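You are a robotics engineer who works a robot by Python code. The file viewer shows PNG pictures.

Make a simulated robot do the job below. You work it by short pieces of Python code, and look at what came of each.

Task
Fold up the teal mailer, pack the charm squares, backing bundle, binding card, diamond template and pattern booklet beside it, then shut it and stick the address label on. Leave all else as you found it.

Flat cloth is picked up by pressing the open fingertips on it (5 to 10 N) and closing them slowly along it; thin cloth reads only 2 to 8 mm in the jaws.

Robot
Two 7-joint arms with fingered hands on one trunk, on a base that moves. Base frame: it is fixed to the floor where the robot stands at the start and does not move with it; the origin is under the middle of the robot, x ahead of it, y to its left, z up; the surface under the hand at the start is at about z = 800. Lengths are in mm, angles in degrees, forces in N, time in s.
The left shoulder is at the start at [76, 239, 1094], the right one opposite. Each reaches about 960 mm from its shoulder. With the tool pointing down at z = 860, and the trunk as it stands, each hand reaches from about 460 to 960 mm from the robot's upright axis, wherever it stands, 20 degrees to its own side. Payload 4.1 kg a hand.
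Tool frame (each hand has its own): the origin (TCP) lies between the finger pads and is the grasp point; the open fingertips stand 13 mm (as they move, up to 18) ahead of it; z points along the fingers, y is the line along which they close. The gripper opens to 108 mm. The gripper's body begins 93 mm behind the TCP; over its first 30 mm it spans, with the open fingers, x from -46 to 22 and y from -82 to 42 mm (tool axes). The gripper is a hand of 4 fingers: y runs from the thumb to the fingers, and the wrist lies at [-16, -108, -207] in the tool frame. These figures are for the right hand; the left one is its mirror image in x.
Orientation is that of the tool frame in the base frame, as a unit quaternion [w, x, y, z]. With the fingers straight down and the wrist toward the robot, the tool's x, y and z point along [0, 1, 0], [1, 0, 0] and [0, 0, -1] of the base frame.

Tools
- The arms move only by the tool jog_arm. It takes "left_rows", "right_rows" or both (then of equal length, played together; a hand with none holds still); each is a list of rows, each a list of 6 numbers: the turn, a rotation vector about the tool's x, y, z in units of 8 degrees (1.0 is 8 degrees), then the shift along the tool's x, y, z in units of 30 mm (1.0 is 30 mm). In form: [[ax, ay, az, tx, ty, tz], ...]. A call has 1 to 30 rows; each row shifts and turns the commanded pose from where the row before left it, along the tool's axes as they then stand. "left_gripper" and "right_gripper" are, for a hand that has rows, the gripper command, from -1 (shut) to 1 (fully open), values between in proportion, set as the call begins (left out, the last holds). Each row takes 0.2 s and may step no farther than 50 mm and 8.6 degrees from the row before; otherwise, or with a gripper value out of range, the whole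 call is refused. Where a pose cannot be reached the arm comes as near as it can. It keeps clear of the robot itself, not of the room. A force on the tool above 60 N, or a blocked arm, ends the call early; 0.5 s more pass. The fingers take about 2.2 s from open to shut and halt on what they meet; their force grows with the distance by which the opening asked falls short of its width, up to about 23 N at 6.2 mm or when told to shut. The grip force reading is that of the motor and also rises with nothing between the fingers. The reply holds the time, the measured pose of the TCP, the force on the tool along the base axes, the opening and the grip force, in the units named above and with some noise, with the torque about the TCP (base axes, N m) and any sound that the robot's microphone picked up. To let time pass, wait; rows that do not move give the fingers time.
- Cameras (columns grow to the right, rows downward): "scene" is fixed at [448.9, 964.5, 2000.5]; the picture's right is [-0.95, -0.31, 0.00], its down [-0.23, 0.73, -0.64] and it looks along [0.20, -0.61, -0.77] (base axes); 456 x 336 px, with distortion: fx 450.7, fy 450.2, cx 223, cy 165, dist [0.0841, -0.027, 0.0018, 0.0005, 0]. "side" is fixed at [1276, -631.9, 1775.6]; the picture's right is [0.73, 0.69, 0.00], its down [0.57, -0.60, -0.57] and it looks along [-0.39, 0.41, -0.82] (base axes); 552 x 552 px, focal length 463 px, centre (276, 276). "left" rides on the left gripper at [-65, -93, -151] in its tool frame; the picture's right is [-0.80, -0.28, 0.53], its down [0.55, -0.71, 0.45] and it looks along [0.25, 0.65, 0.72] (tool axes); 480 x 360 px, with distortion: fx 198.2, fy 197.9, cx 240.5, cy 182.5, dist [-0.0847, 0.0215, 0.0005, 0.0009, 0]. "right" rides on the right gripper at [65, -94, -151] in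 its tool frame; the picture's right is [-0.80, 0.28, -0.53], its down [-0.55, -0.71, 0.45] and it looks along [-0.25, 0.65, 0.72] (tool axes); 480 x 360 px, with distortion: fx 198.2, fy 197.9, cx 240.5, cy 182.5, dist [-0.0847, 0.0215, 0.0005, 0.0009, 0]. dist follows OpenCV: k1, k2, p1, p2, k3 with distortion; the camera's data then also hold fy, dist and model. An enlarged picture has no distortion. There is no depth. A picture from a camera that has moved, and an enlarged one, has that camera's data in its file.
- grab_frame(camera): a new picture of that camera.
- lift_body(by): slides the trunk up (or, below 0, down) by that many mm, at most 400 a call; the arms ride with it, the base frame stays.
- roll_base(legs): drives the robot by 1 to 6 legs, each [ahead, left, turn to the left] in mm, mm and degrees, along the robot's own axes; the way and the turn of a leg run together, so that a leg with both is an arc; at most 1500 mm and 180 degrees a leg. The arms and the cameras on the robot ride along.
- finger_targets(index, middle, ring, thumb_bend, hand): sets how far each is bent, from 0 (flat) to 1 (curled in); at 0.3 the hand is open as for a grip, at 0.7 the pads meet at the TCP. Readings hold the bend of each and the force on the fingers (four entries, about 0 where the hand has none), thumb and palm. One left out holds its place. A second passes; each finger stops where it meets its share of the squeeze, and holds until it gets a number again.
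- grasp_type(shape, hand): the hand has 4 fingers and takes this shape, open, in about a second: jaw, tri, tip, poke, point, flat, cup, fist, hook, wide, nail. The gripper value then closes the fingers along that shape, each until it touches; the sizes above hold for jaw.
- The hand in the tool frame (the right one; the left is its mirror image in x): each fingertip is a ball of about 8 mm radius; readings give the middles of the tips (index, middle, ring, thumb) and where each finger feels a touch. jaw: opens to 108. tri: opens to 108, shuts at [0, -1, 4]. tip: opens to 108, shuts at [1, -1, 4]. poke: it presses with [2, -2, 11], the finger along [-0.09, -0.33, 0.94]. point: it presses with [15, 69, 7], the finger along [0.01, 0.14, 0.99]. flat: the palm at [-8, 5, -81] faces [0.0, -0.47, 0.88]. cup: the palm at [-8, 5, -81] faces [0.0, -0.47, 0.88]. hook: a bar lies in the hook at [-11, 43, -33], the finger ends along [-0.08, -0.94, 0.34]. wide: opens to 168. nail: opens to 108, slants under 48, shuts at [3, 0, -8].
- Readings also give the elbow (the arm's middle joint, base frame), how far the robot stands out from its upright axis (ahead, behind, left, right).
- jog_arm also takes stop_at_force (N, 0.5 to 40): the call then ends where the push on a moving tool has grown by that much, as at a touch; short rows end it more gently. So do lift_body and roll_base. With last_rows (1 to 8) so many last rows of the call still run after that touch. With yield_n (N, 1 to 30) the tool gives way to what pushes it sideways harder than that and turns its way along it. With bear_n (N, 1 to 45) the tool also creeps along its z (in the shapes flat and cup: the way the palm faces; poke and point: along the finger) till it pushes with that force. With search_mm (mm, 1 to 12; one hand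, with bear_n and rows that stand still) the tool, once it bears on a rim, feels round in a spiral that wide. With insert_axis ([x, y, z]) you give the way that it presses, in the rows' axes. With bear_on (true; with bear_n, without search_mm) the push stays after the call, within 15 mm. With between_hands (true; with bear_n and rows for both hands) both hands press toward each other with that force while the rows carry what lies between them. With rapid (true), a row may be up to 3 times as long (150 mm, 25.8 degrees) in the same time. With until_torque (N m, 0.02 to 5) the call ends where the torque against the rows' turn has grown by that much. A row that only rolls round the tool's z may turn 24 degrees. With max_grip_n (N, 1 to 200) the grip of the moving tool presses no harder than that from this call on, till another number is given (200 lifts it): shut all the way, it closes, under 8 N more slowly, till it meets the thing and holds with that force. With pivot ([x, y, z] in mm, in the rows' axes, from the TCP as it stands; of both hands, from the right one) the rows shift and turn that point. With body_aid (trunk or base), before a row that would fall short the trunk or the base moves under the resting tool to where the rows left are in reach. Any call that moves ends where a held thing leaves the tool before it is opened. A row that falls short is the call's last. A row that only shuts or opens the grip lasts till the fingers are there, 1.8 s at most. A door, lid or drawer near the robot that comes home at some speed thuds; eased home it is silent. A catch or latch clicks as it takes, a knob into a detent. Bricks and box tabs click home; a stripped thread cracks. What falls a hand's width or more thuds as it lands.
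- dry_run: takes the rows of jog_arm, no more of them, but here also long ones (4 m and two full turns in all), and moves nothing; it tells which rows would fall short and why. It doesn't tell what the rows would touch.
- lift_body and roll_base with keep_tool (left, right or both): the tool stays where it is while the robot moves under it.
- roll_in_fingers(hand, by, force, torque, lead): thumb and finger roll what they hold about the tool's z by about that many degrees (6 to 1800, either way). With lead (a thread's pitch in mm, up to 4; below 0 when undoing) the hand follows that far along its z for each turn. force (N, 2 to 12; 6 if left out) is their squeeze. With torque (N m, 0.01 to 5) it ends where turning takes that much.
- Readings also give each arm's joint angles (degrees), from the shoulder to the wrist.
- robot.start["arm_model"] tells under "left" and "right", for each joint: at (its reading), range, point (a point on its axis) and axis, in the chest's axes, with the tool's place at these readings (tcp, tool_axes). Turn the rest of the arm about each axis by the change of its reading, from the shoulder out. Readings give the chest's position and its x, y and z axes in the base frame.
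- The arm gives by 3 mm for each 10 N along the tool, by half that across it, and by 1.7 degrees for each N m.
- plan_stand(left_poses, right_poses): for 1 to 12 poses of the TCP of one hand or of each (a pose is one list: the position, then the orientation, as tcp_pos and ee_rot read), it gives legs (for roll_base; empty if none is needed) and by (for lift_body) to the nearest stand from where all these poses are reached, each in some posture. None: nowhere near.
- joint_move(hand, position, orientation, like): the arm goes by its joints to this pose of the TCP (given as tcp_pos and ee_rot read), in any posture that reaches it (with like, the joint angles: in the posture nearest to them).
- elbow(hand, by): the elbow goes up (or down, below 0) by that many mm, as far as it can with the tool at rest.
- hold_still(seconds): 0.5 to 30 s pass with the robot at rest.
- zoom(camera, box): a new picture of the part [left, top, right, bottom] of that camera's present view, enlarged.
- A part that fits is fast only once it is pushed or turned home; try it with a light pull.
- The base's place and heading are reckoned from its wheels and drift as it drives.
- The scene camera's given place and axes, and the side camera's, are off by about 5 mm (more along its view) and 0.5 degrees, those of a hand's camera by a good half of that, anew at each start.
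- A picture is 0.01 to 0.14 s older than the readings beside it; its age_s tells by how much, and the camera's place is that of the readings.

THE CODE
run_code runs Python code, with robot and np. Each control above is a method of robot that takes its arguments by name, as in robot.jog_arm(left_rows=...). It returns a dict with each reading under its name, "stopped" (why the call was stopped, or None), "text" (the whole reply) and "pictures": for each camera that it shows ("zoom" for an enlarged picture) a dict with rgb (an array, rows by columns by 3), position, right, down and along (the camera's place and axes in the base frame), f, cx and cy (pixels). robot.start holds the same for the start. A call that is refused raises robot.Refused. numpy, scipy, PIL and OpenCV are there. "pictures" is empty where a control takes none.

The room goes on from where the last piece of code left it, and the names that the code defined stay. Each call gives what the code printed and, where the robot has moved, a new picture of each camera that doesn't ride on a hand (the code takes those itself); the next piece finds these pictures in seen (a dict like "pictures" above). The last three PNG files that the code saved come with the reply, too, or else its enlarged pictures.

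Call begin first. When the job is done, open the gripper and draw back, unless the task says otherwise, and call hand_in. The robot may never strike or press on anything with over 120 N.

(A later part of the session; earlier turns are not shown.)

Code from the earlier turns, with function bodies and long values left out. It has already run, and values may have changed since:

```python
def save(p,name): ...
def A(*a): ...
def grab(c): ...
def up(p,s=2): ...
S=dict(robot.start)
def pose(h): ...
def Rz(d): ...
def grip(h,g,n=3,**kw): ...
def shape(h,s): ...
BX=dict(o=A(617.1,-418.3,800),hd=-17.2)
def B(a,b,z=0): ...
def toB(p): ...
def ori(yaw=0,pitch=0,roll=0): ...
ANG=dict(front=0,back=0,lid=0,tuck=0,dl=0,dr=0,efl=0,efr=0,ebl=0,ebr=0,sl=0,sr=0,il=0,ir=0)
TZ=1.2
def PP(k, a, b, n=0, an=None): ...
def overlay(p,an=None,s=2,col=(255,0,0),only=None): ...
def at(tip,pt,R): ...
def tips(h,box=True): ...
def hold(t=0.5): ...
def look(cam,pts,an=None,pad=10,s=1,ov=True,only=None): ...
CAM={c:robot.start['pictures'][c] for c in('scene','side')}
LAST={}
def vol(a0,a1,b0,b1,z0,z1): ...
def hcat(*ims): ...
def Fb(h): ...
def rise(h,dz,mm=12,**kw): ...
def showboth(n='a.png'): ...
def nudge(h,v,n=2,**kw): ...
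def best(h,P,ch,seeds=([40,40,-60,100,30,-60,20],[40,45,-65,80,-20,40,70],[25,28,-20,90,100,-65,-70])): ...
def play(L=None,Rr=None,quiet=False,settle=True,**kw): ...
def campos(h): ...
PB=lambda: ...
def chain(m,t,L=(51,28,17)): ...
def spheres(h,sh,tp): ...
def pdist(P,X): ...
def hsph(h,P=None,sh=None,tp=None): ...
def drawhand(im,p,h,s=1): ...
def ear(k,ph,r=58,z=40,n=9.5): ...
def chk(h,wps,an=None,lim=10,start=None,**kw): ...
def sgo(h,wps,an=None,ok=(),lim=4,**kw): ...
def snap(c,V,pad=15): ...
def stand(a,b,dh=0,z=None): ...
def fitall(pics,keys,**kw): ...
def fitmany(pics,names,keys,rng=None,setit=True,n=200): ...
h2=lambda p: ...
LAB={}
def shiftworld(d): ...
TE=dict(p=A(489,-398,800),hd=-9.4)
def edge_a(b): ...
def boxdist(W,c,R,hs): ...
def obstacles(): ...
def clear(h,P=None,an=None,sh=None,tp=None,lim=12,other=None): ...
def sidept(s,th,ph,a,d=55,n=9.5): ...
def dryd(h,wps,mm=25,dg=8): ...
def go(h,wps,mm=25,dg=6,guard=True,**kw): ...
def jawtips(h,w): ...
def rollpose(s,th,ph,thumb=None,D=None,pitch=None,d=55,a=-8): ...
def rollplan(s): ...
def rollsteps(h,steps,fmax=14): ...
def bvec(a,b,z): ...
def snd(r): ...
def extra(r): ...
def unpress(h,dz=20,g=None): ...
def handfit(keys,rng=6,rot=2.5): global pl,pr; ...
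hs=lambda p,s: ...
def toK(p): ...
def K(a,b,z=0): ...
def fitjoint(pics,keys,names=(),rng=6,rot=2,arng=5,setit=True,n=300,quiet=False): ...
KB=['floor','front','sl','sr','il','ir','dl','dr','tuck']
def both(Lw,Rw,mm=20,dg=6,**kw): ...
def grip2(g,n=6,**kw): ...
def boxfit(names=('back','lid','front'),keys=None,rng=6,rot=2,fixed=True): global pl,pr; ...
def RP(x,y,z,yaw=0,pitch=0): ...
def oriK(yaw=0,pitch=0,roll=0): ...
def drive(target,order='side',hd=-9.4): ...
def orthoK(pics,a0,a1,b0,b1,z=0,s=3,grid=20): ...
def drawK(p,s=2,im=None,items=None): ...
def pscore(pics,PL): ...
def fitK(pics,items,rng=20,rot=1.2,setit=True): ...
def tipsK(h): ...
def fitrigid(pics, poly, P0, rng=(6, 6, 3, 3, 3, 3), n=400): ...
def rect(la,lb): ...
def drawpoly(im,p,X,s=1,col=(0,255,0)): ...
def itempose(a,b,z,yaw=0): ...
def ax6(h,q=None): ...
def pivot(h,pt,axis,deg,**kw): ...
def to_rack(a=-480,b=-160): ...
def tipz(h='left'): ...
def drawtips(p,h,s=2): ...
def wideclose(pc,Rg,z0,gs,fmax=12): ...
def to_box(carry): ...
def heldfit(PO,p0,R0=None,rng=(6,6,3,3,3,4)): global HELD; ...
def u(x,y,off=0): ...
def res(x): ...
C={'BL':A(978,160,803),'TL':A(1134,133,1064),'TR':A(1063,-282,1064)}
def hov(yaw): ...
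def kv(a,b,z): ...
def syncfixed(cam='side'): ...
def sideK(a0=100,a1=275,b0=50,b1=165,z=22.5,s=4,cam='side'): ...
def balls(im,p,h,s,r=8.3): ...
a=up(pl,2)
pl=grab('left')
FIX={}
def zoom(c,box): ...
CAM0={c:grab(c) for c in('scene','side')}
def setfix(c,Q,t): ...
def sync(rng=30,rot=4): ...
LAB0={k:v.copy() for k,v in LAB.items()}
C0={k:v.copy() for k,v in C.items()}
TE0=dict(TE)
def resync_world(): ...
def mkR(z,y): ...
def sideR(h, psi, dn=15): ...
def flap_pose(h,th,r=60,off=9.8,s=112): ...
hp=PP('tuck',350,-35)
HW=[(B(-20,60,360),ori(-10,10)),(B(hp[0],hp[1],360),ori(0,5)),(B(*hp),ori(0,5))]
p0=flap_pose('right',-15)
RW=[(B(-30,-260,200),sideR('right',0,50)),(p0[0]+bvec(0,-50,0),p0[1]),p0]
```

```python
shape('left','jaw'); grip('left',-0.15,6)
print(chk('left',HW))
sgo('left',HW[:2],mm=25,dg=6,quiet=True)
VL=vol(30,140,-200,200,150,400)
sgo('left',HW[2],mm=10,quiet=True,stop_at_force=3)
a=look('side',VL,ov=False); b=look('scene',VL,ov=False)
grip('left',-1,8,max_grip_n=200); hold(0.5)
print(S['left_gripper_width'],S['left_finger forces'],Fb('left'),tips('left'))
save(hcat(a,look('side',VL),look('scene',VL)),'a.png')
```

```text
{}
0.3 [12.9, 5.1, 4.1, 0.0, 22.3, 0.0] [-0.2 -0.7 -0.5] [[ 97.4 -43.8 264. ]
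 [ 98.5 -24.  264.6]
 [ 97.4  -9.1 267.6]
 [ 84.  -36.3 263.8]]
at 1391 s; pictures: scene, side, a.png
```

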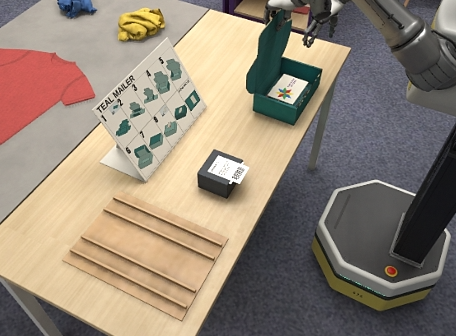

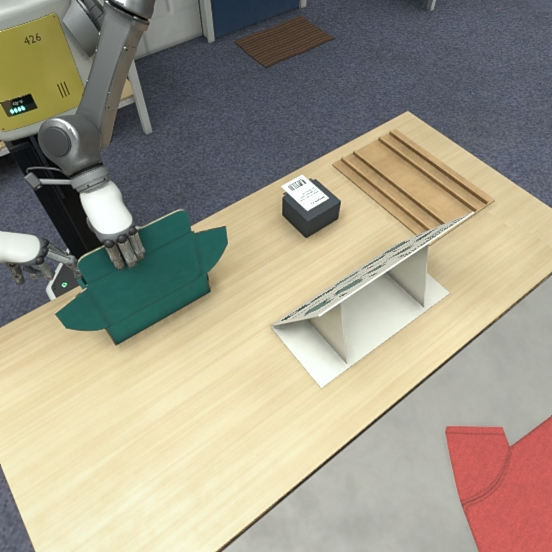

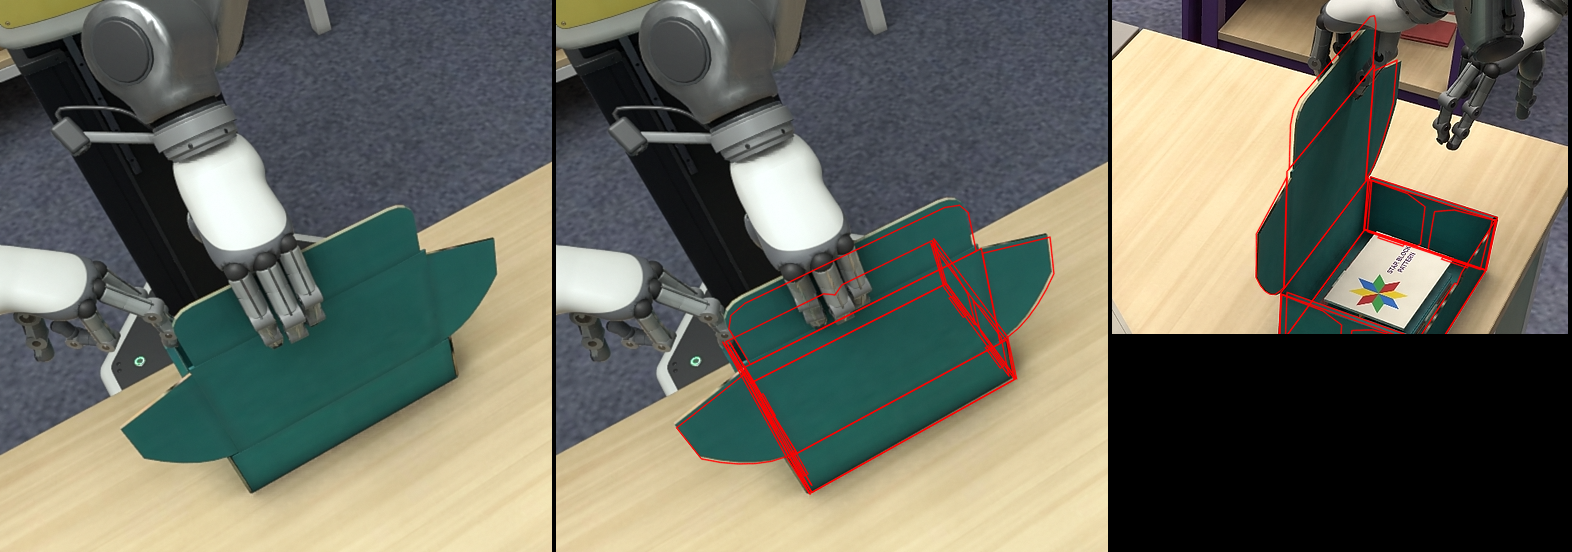

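```python
look('side',VL,ov=False);look('scene',VL,ov=False)
fitmany(PB(),['lid','tuck'],['lid','tuck','dl','dr'],rng=[4,8])
p0=flap_pose('right',-15)
RW=[(B(-30,-260,200),sideR('right',0,50)),(p0[0]+bvec(0,-50,0),p0[1]),p0]
sgo('right',RW,mm=25,dg=7,quiet=True)
VB=vol(-100,140,-200,200,0,0)+vol(20,130,-200,200,240,330)
def sweep(h,ths,**kw):
    k='dr' if h=='right' else 'dl'
    for t in ths:
        r=go(h,flap_pose(h,t,**kw),mm=5,dg=3,guard=False,quiet=True); ANG[k]=max(t,0)
        print(t,'R',Fb('right'),'L',Fb('left'),S[h+'_finger forces'],r['stopped'] or '')
        if r['stopped'] or np.linalg.norm(Fb(h))>9: break
a=look('side',VB)
sweep('right',[0,15,30,45,60])
save(hcat(a,look('side',VB),look('scene',VB)),'a.png')
```

```text
{'lid': 1.5, 'tuck': 0.0} 0.56
0 R [1.1 0.7 0.3] L [0.6 0.1 0.1] [0.5, 0.0, 0.1, 0.0, 0.0, 0.1] 
15 R [ 1.6 -0.4  0. ] L [-1.7 -0.3  0.9] [1.3, 0.2, 0.0, 0.0, 0.1, 0.0] 
30 R [ 1.8 -0.4 -0.8] L [-1.8  0.5 -0.1] [1.8, 0.0, 0.0, 0.1, 0.0, 0.0] 
45 R [ 1.6 -1.9  0.5] L [-2.7  1.   0.6] [2.4, 0.0, 0.0, 0.0, 0.1, 0.1] 
60 R [ 1.7 -1.7  0.1] L [-1.6  1.7  0.5] [2.4, 0.0, 0.1, 0.0, 0.0, 0.1]
at 1406 s; pictures: scene, side, a.png
```

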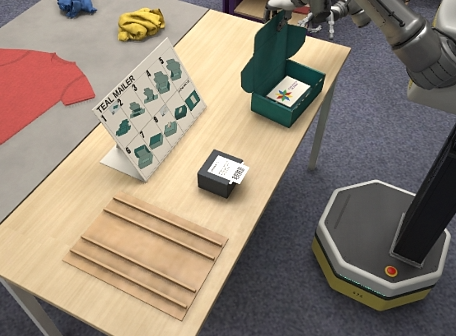

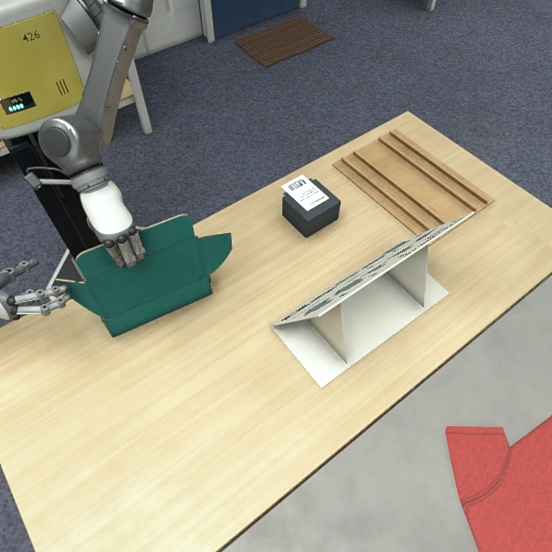

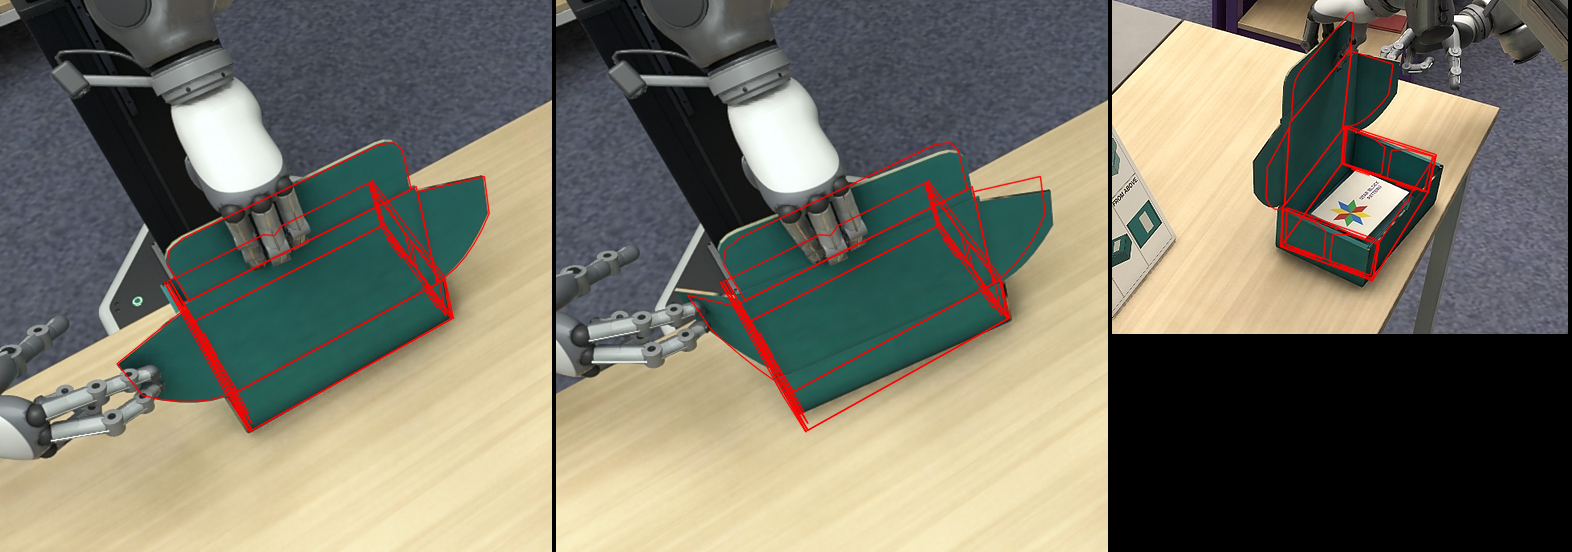

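```python
def fixfit(names,keys=None,rng=10,rot=3,arng=8,n=500,V=None):
    V=V or vol(-110,140,-210,210,0,0)+vol(0,140,-210,210,240,335)
    look('side',V,ov=False);look('scene',V,ov=False)
    fitjoint(PB(),keys or ['floor','front','back','sl','sr','dl','dr','tuck','lid'],names,rng=rng,rot=rot,arng=arng,n=n); showboth('a.png')
o1,h1=BX['o'].copy(),BX['hd']
BX['hd']-=6; BX['o']=BX['o']+bvec(-8,0,0); ANG.update(lid=-3,dr=52)
fixfit(['lid','dr','tuck'],rng=12,rot=3)
print(tips('left'),tips('right'),edge_a(-127),edge_a(127))
```

```text
(array([ 587.8, -400.4,  800. ]), -21.34, {'lid': -2.0, 'dr': 47.8, 'tuck': 1.9}, 0.41)
[[107.5 -38.2 266.1]
 [107.9 -24.1 265.9]
 [108.3  -6.9 269.7]
 [ 94.9 -35.7 264.4]] [[  63.5 -158.   204.3]
 [  71.3 -161.7  187.1]
 [  25.3 -244.7  185.4]
 [ -45.  -200.   188.5]] -103.60760983645895 -143.02598811054307
at 1406 s; pictures: a.png
```

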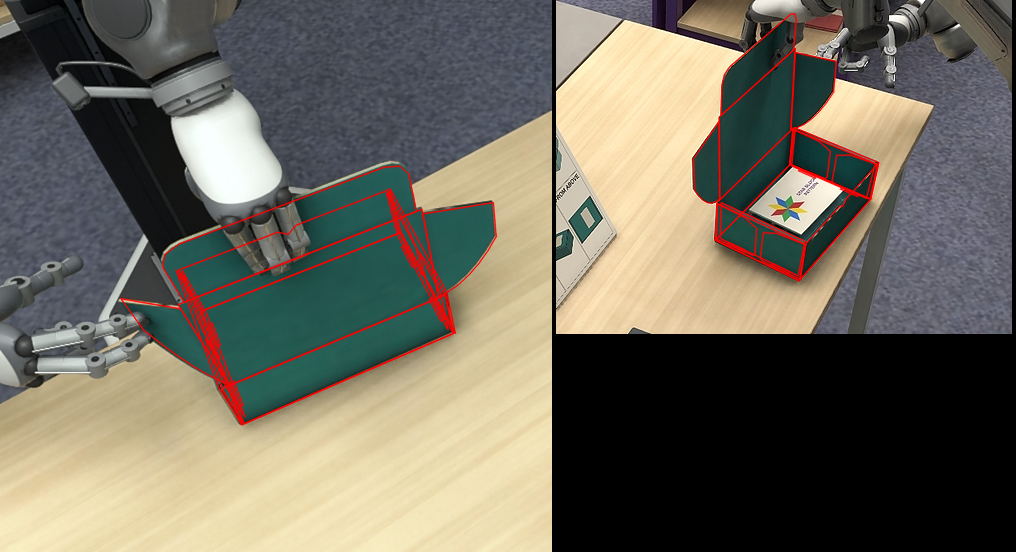

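```python
sweep('right',[60],r=52); sweep('right',[72],r=55); sweep('right',[86,100],r=58)
fixfit(['lid','dr','tuck'],rng=8,rot=3)
print(tips('right'),edge_a(-127),edge_a(127))
```

```text
60 R [ 2.3 -2.4 -0.5] L [-2.1  0.8  0.1] [2.1, 0.0, 0.0, 0.0, 0.1, 0.0] 
72 R [ 1.6 -1.5  0.8] L [-1.3  1.3 -0.6] [1.7, 0.1, 0.0, 0.1, 0.0, 0.0] 
86 R [ 0.3 -1.7 -0.1] L [-2.2  2.  -0.5] [1.6, 0.0, 0.0, 0.1, 0.0, 0.0] 
100 R [-0.4 -0.7  0.1] L [-0.3  2.2 -0.2] [1.4, 0.0, 0.0, 0.0, 0.0, 0.0] 
(array([ 590.5, -402.1,  800. ]), -21.35, {'lid': -1.1, 'dr': 98.6, 'tuck': -0.6}, 0.4)
[[  29.1 -111.3  207.6]
 [  36.9 -118.5  190.8]
 [ -35.8 -179.6  188.6]
 [ -85.4 -112.8  191.4]] -106.678332052874 -146.1411161092422
at 1413 s; pictures: scene, side, a.png
```

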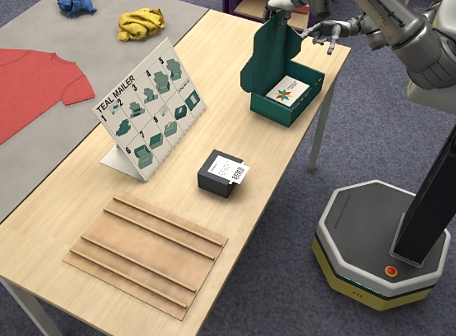

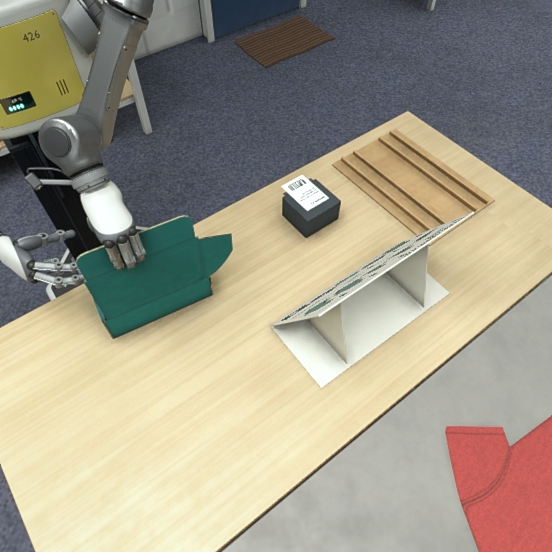

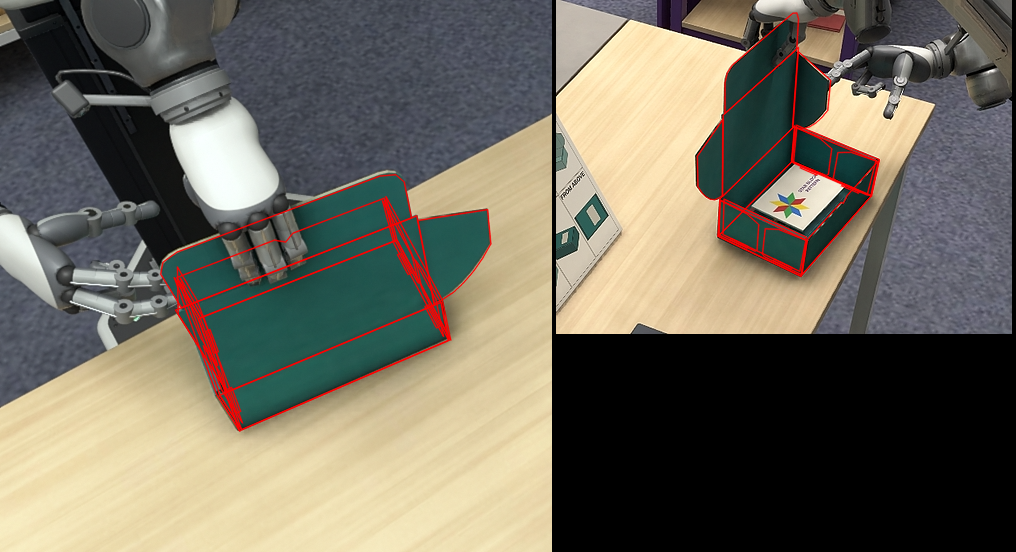

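```python
sweep('right',[112,124],r=58); hold(1)
fixfit(['dr'],rng=4,rot=1.5,n=200); 
for t in (100,75,55): go('right',flap_pose('right',t,r=60),mm=8,guard=False,quiet=True); print(t,S['right_finger forces'])
hold(1); ANG['dr']=86
pr=grab('right')
fixfit(['lid','dr','tuck'],rng=4,rot=1.5)
save(overlay(pr,s=2),'b.png')
```

```text
112 R [-1.8 -0.9 -0.1] L [0.7 0.9 0.2] [1.2, 0.0, 0.1, 0.0, 0.0, 0.1] 
124 R [-0.7 -1.2 -0.1] L [ 0.7  2.3 -0.1] [1.8, 0.0, 0.0, 0.0, 0.0, 0.1] 
(array([ 589.7, -407. ,  800. ]), -18.26, {'dr': 122.1}, 0.4)
100 [0.5, 0.1, 0.0, 0.0, 0.0, 0.1]
75 [0.0, 0.0, 0.1, 0.1, 0.0, 0.1]
55 [0.0, 0.1, 0.1, 0.1, 0.0, 0.1]
(array([ 593.1, -409.4,  800. ]), -17.21, {'lid': 1.5, 'dr': 84.1, 'tuck': -0.9}, 0.45)
at 1425 s; pictures: scene, side, a.png, b.png
```

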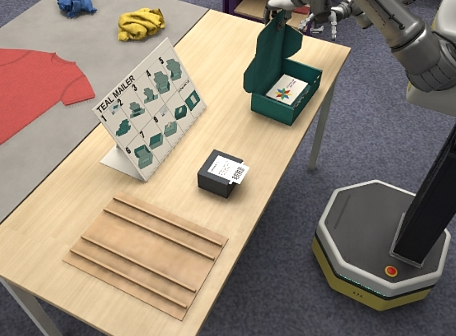

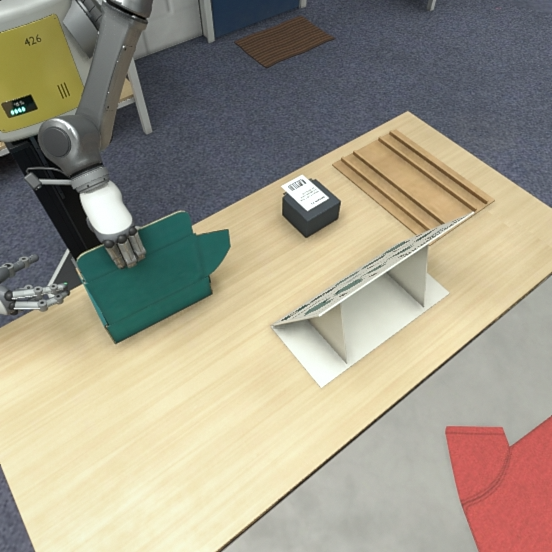

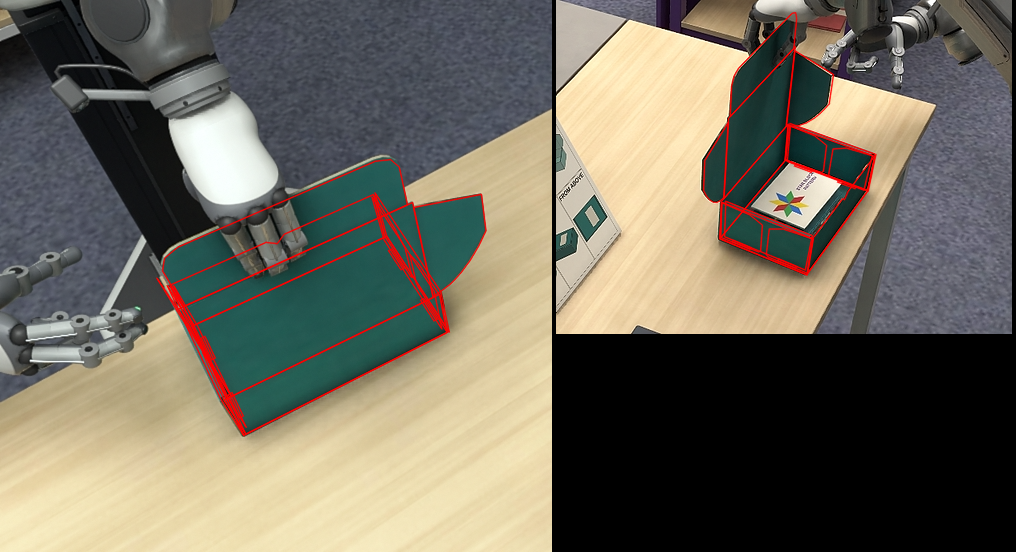

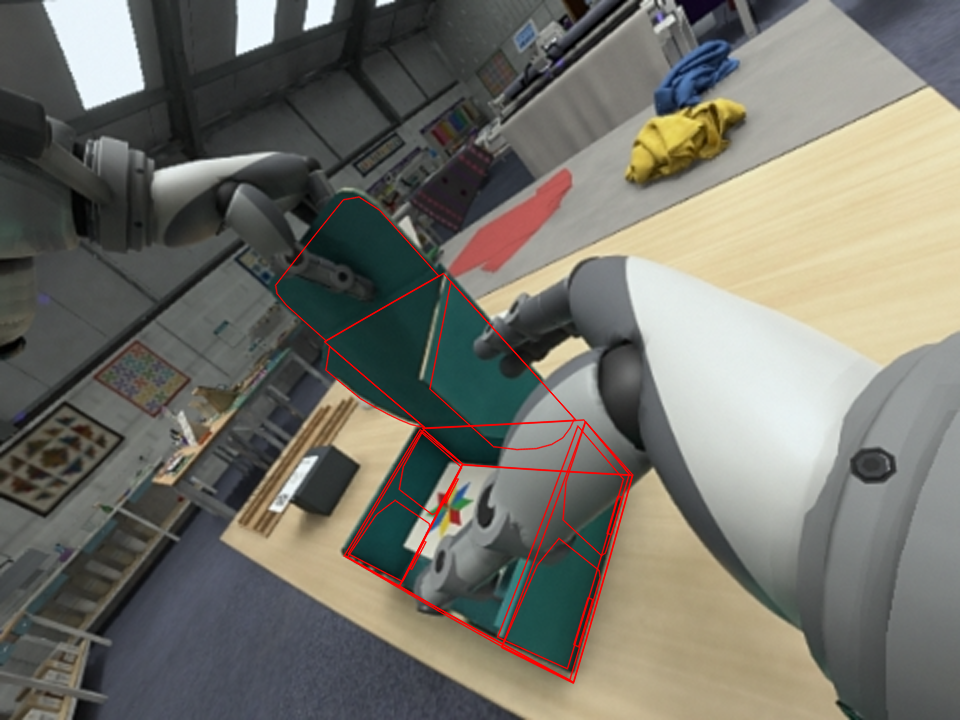

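```python
for t in (80,100): go('right',flap_pose('right',t,r=58),mm=8,guard=False,quiet=True)
sweep('right',[116,130],r=58); hold(0.5)
for t in (100,75,55): go('right',flap_pose('right',t,r=60),mm=8,guard=False,quiet=True)
hold(1); ANG['dr']=88
fixfit(['lid','dr','tuck'],rng=4,rot=1.5)
pr=grab('right'); pl=grab('left')
save(hcat(overlay(pl,s=2),overlay(pr,s=2)),'b.png')
```

```text
116 R [-0.9 -0.3  0.5] L [0.7 0.7 0. ] [1.1, 0.0, 0.0, 0.0, 0.0, 0.0] 
130 R [-1.3 -1.3 -1. ] L [0.7 2.4 0. ] [1.8, 0.0, 0.0, 0.0, 0.0, 0.0] 
(array([ 596.9, -411.3,  800. ]), -17.3, {'lid': 2.4, 'dr': 86.1, 'tuck': -1.2}, 0.44)
at 1440 s; pictures: scene, side, a.png, b.png
```

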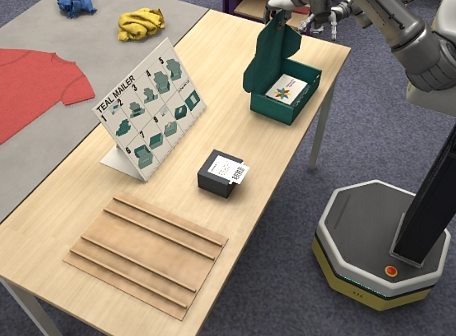

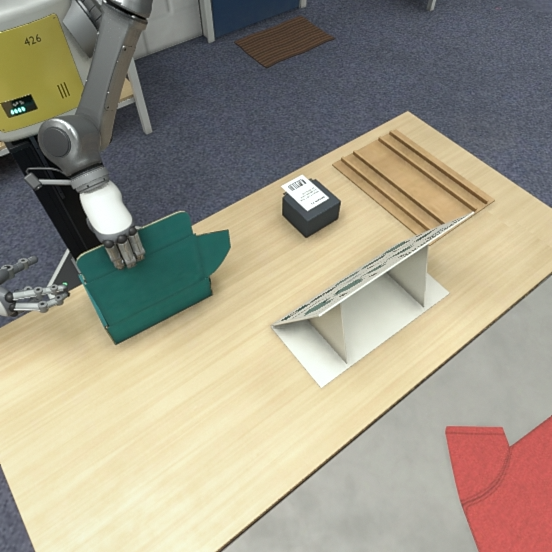

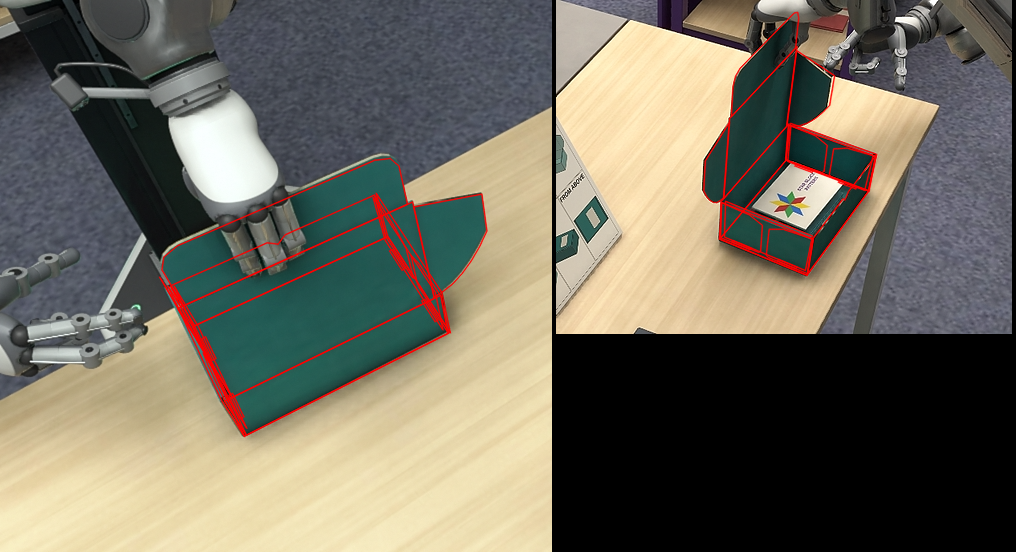

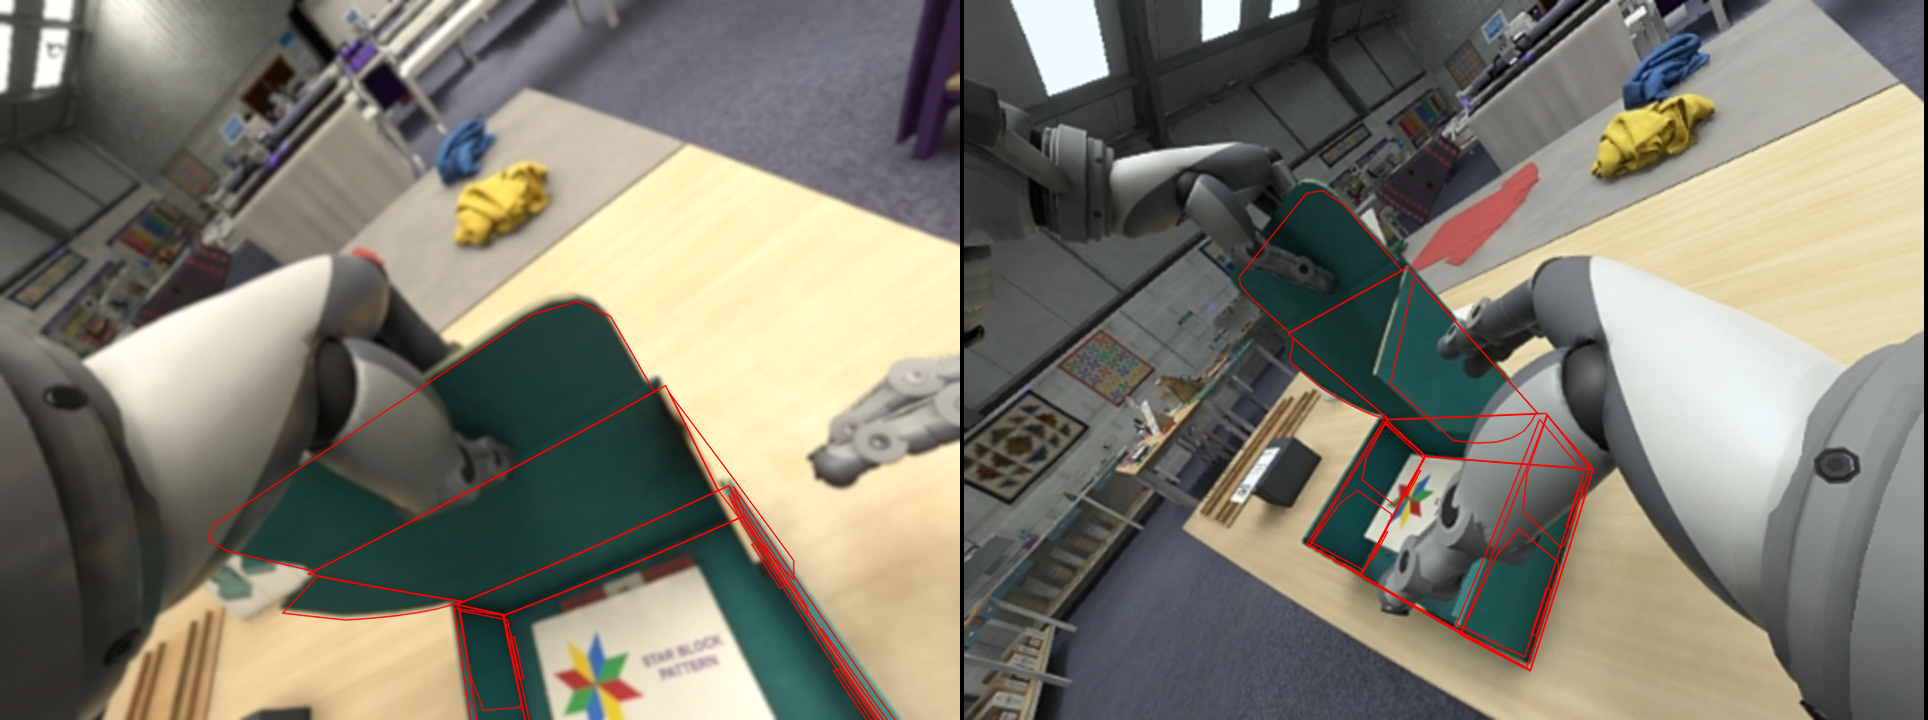

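```python
ANG['dr']=91
grip('left',-0.15,6)
p,R=pose('left'); q=toB(p)
LW=[(B(q[0],q[1],360),R),(B(0,170,350),ori(-45,15)),(B(-30,260,220),sideR('left',0,50))]
print(chk('left',LW),dryd('left',LW))
sgo('left',LW,ok=('tuck:th','tuck:idx','tuck:mid','tuck:ring'),mm=22,dg=7,quiet=True)
shape('left','tri')
fixfit(['lid','tuck'],rng=4,rot=1.5,n=200)
hp=PP('tuck',350,45); print(hp)
HW=[(B(-40,-230,260),sideR('right',0,50)),(B(-10,-100,365),ori(35,15)),(B(hp[0],hp[1],360),ori(0,5)),(B(*hp),ori(0,5))]
print(chk('right',HW[:3]),dryd('right',HW))
p0=flap_pose('left',-15)
LW=[(p0[0]+bvec(0,50,0),p0[1]),p0]
print(chk('left',LW),dryd('left',LW+[flap_pose('left',t) for t in range(0,131,15)]))
```

```text
{} every row is in reach
(array([ 597.3, -411.4,  800. ]), -17.58, {'lid': 2.9, 'tuck': -1.4}, 0.4)
[ 84.5  45.  266.6]
{} every row is in reach
{} every row is in reach
at 1449 s; pictures: scene, side, a.png
```

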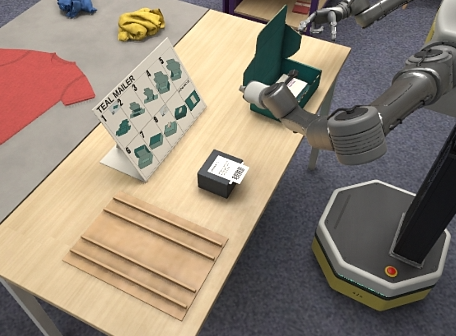

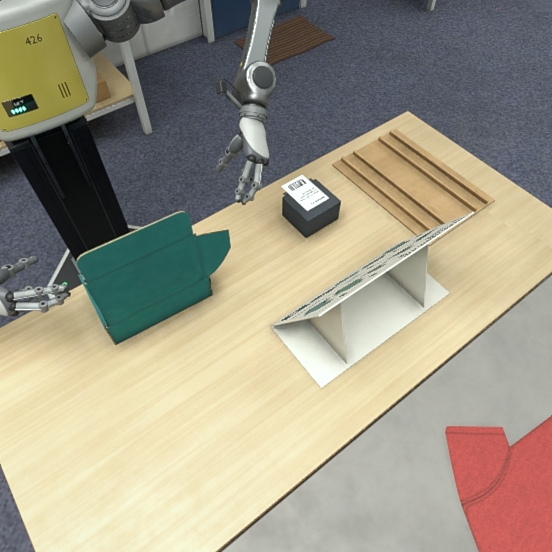

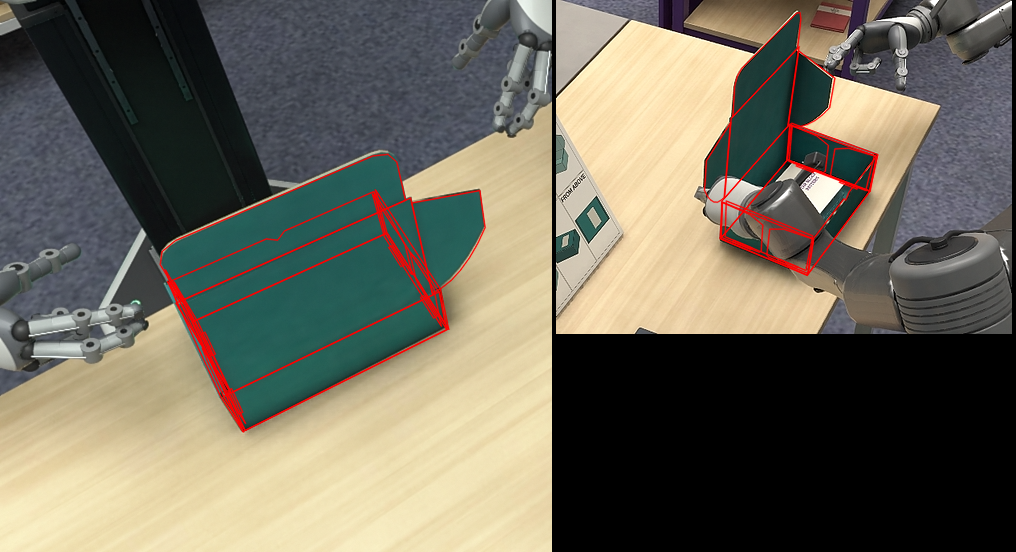

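```python
sgo('right',HW[:1],mm=20,dg=7,quiet=True)
shape('right','jaw'); grip('right',-0.15,6)
sgo('right',HW[1:3],mm=25,dg=7,quiet=True)
sgo('right',HW[3],mm=10,quiet=True,stop_at_force=3)
grip('right',-1,8,max_grip_n=200); hold(0.5)
print(S['right_gripper_width'],S['right_finger forces'],Fb('right'),tips('right'))
nudge('right',[0,0,-1.5],2); hold(0.5); print(Fb('right'))
sgo('left',LW,mm=22,dg=7,quiet=True); print(toB(S['left_elbow']) if 'left_elbow' in S else '')
fixfit(['lid','tuck'],rng=4,rot=1.5,n=200)
```

```text
0.0 [10.9, 7.6, 4.3, 0.0, 22.3, 0.1] [ 1.  -0.5  1.9] [[ 90.1  53.3 261.6]
 [ 91.3  34.4 261.1]
 [ 90.9  17.4 264.2]
 [ 76.6  45.2 261.5]]
[ 0.  -1.8  4.4]
[-237.9  522.   424.3]
(array([ 594.6, -411.1,  800. ]), -18.37, {'lid': 2.8, 'tuck': 2.0}, 0.4)
at 1476 s; pictures: scene, side, a.png
```

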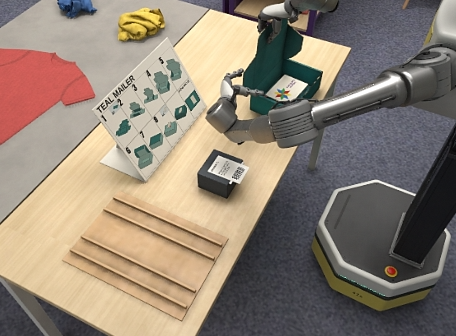

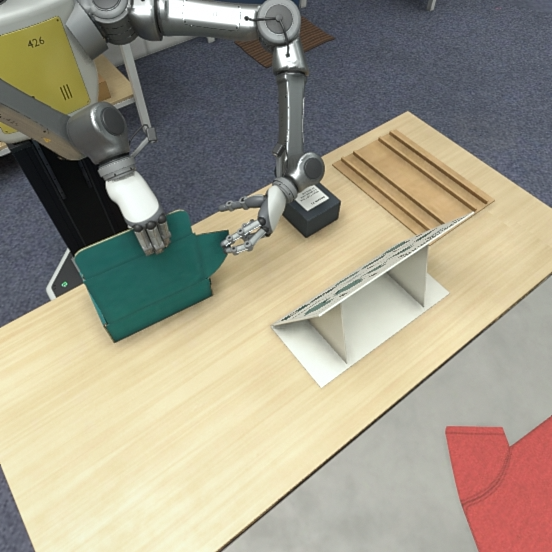

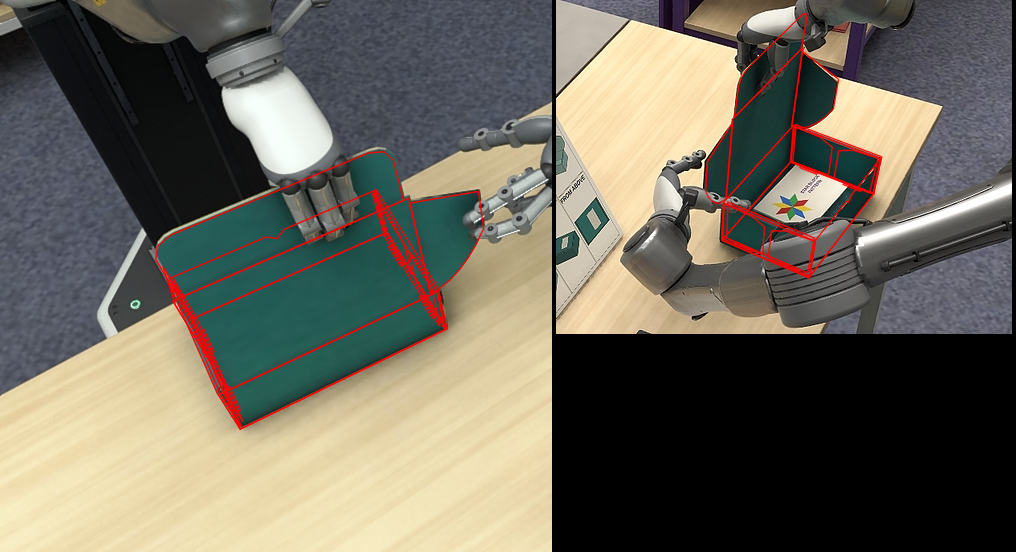

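```python
sweep('left',[0,15,30,45,60])
ANG['dl']=55
fixfit(['lid','dl','tuck'],rng=8,rot=4)
print(tips('left'))
```

```text
0 R [ 0.2 -1.5  2.3] L [ 0.4 -0.3 -0.6] [0.0, 0.1, 0.0, 0.1, 0.0, 0.0] 
15 R [-1.2 -0.3  2.8] L [ 2.6 -0.5 -0.4] [2.3, 0.0, 0.0, 0.0, 0.0, 0.0] 
30 R [-2.1 -0.4  2.2] L [ 2.4 -0.7  1.2] [2.6, 0.0, 0.0, 0.0, 0.0, 0.1] 
45 R [-1.1 -0.1  2.8] L [ 2.2  1.4 -0.2] [2.4, 0.1, 0.0, 0.0, 0.1, 0.0] 
60 R [-1.4  0.1  3.1] L [1.2 0.4 0.6] [1.8, 0.0, 0.1, 0.0, 0.0, 0.1] 
(array([ 590.3, -409.7,  800. ]), -16.8, {'lid': 0.4, 'dl': 64.8, 'tuck': 5.1}, 0.42)
[[ 43.  152.4 205.3]
 [ 47.9 157.2 187.4]
 [ -5.2 235.2 186. ]
 [-71.7 184.9 189. ]]
at 1486 s; pictures: scene, side, a.png
```

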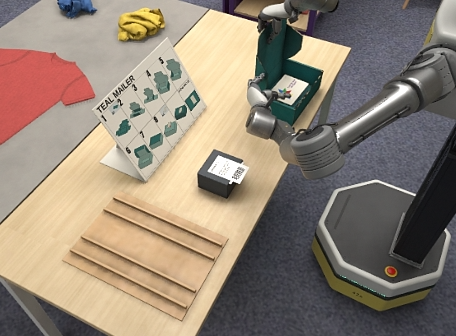

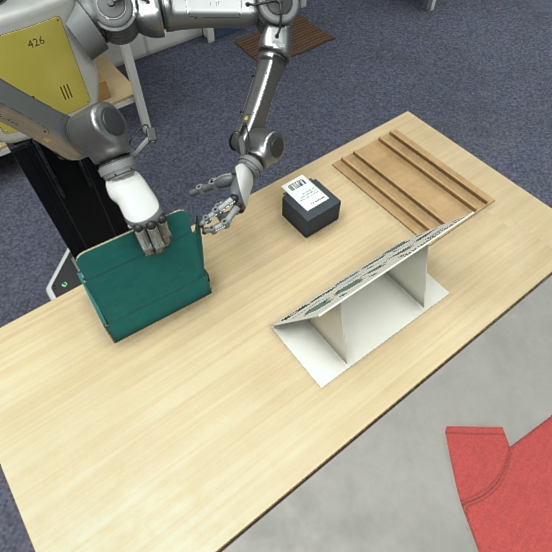

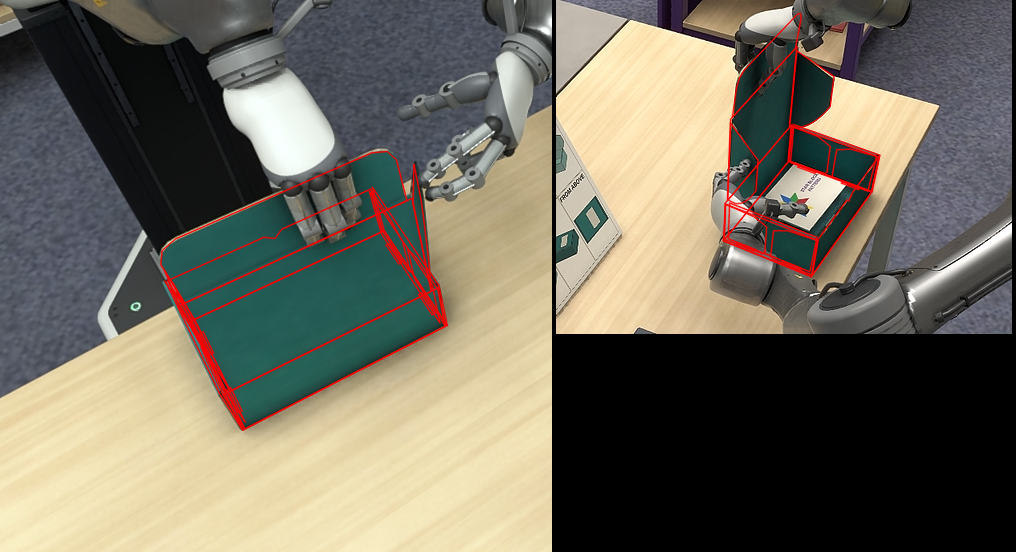

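```python
sweep('left',[76,92,108,118,126],r=58); hold(0.5)
pr=grab('right'); a=overlay(pr,s=2)
for t in (100,75,55): go('left',flap_pose('left',t,r=60),mm=8,guard=False,quiet=True)
hold(1); ANG['dl']=90
fixfit(['lid','dl','tuck'],rng=4,rot=1.5)
pr=grab('right')
save(hcat(a,overlay(pr,s=2)),'b.png')
```

```text
76 R [ 0.5 -1.2  2.7] L [ 0.1  1.8 -0.7] [1.6, 0.0, 0.0, 0.1, 0.0, 0.1] 
92 R [-0.7 -1.1  2.5] L [ 1.1  2.4 -0.1] [1.8, 0.0, 0.0, 0.0, 0.0, 0.1] 
108 R [ 0.2 -0.6  2.2] L [-0.2  2.3  0.9] [1.7, 0.0, 0.1, 0.0, 0.0, 0.1] 
118 R [ 0.7 -0.4  3.2] L [-0.8  0.8  0.2] [1.8, 0.0, 0.1, 0.0, 0.0, 0.1] 
126 R [ 1.3 -1.1  2.7] L [-0.8  1.6  0.4] [1.9, 0.0, 0.0, 0.0, 0.0, 0.0] 
(array([ 589.8, -408.2,  800. ]), -18.21, {'lid': 0.3, 'dl': 93.8, 'tuck': 5.3}, 0.4)
at 1503 s; pictures: scene, side, a.png, b.png
```

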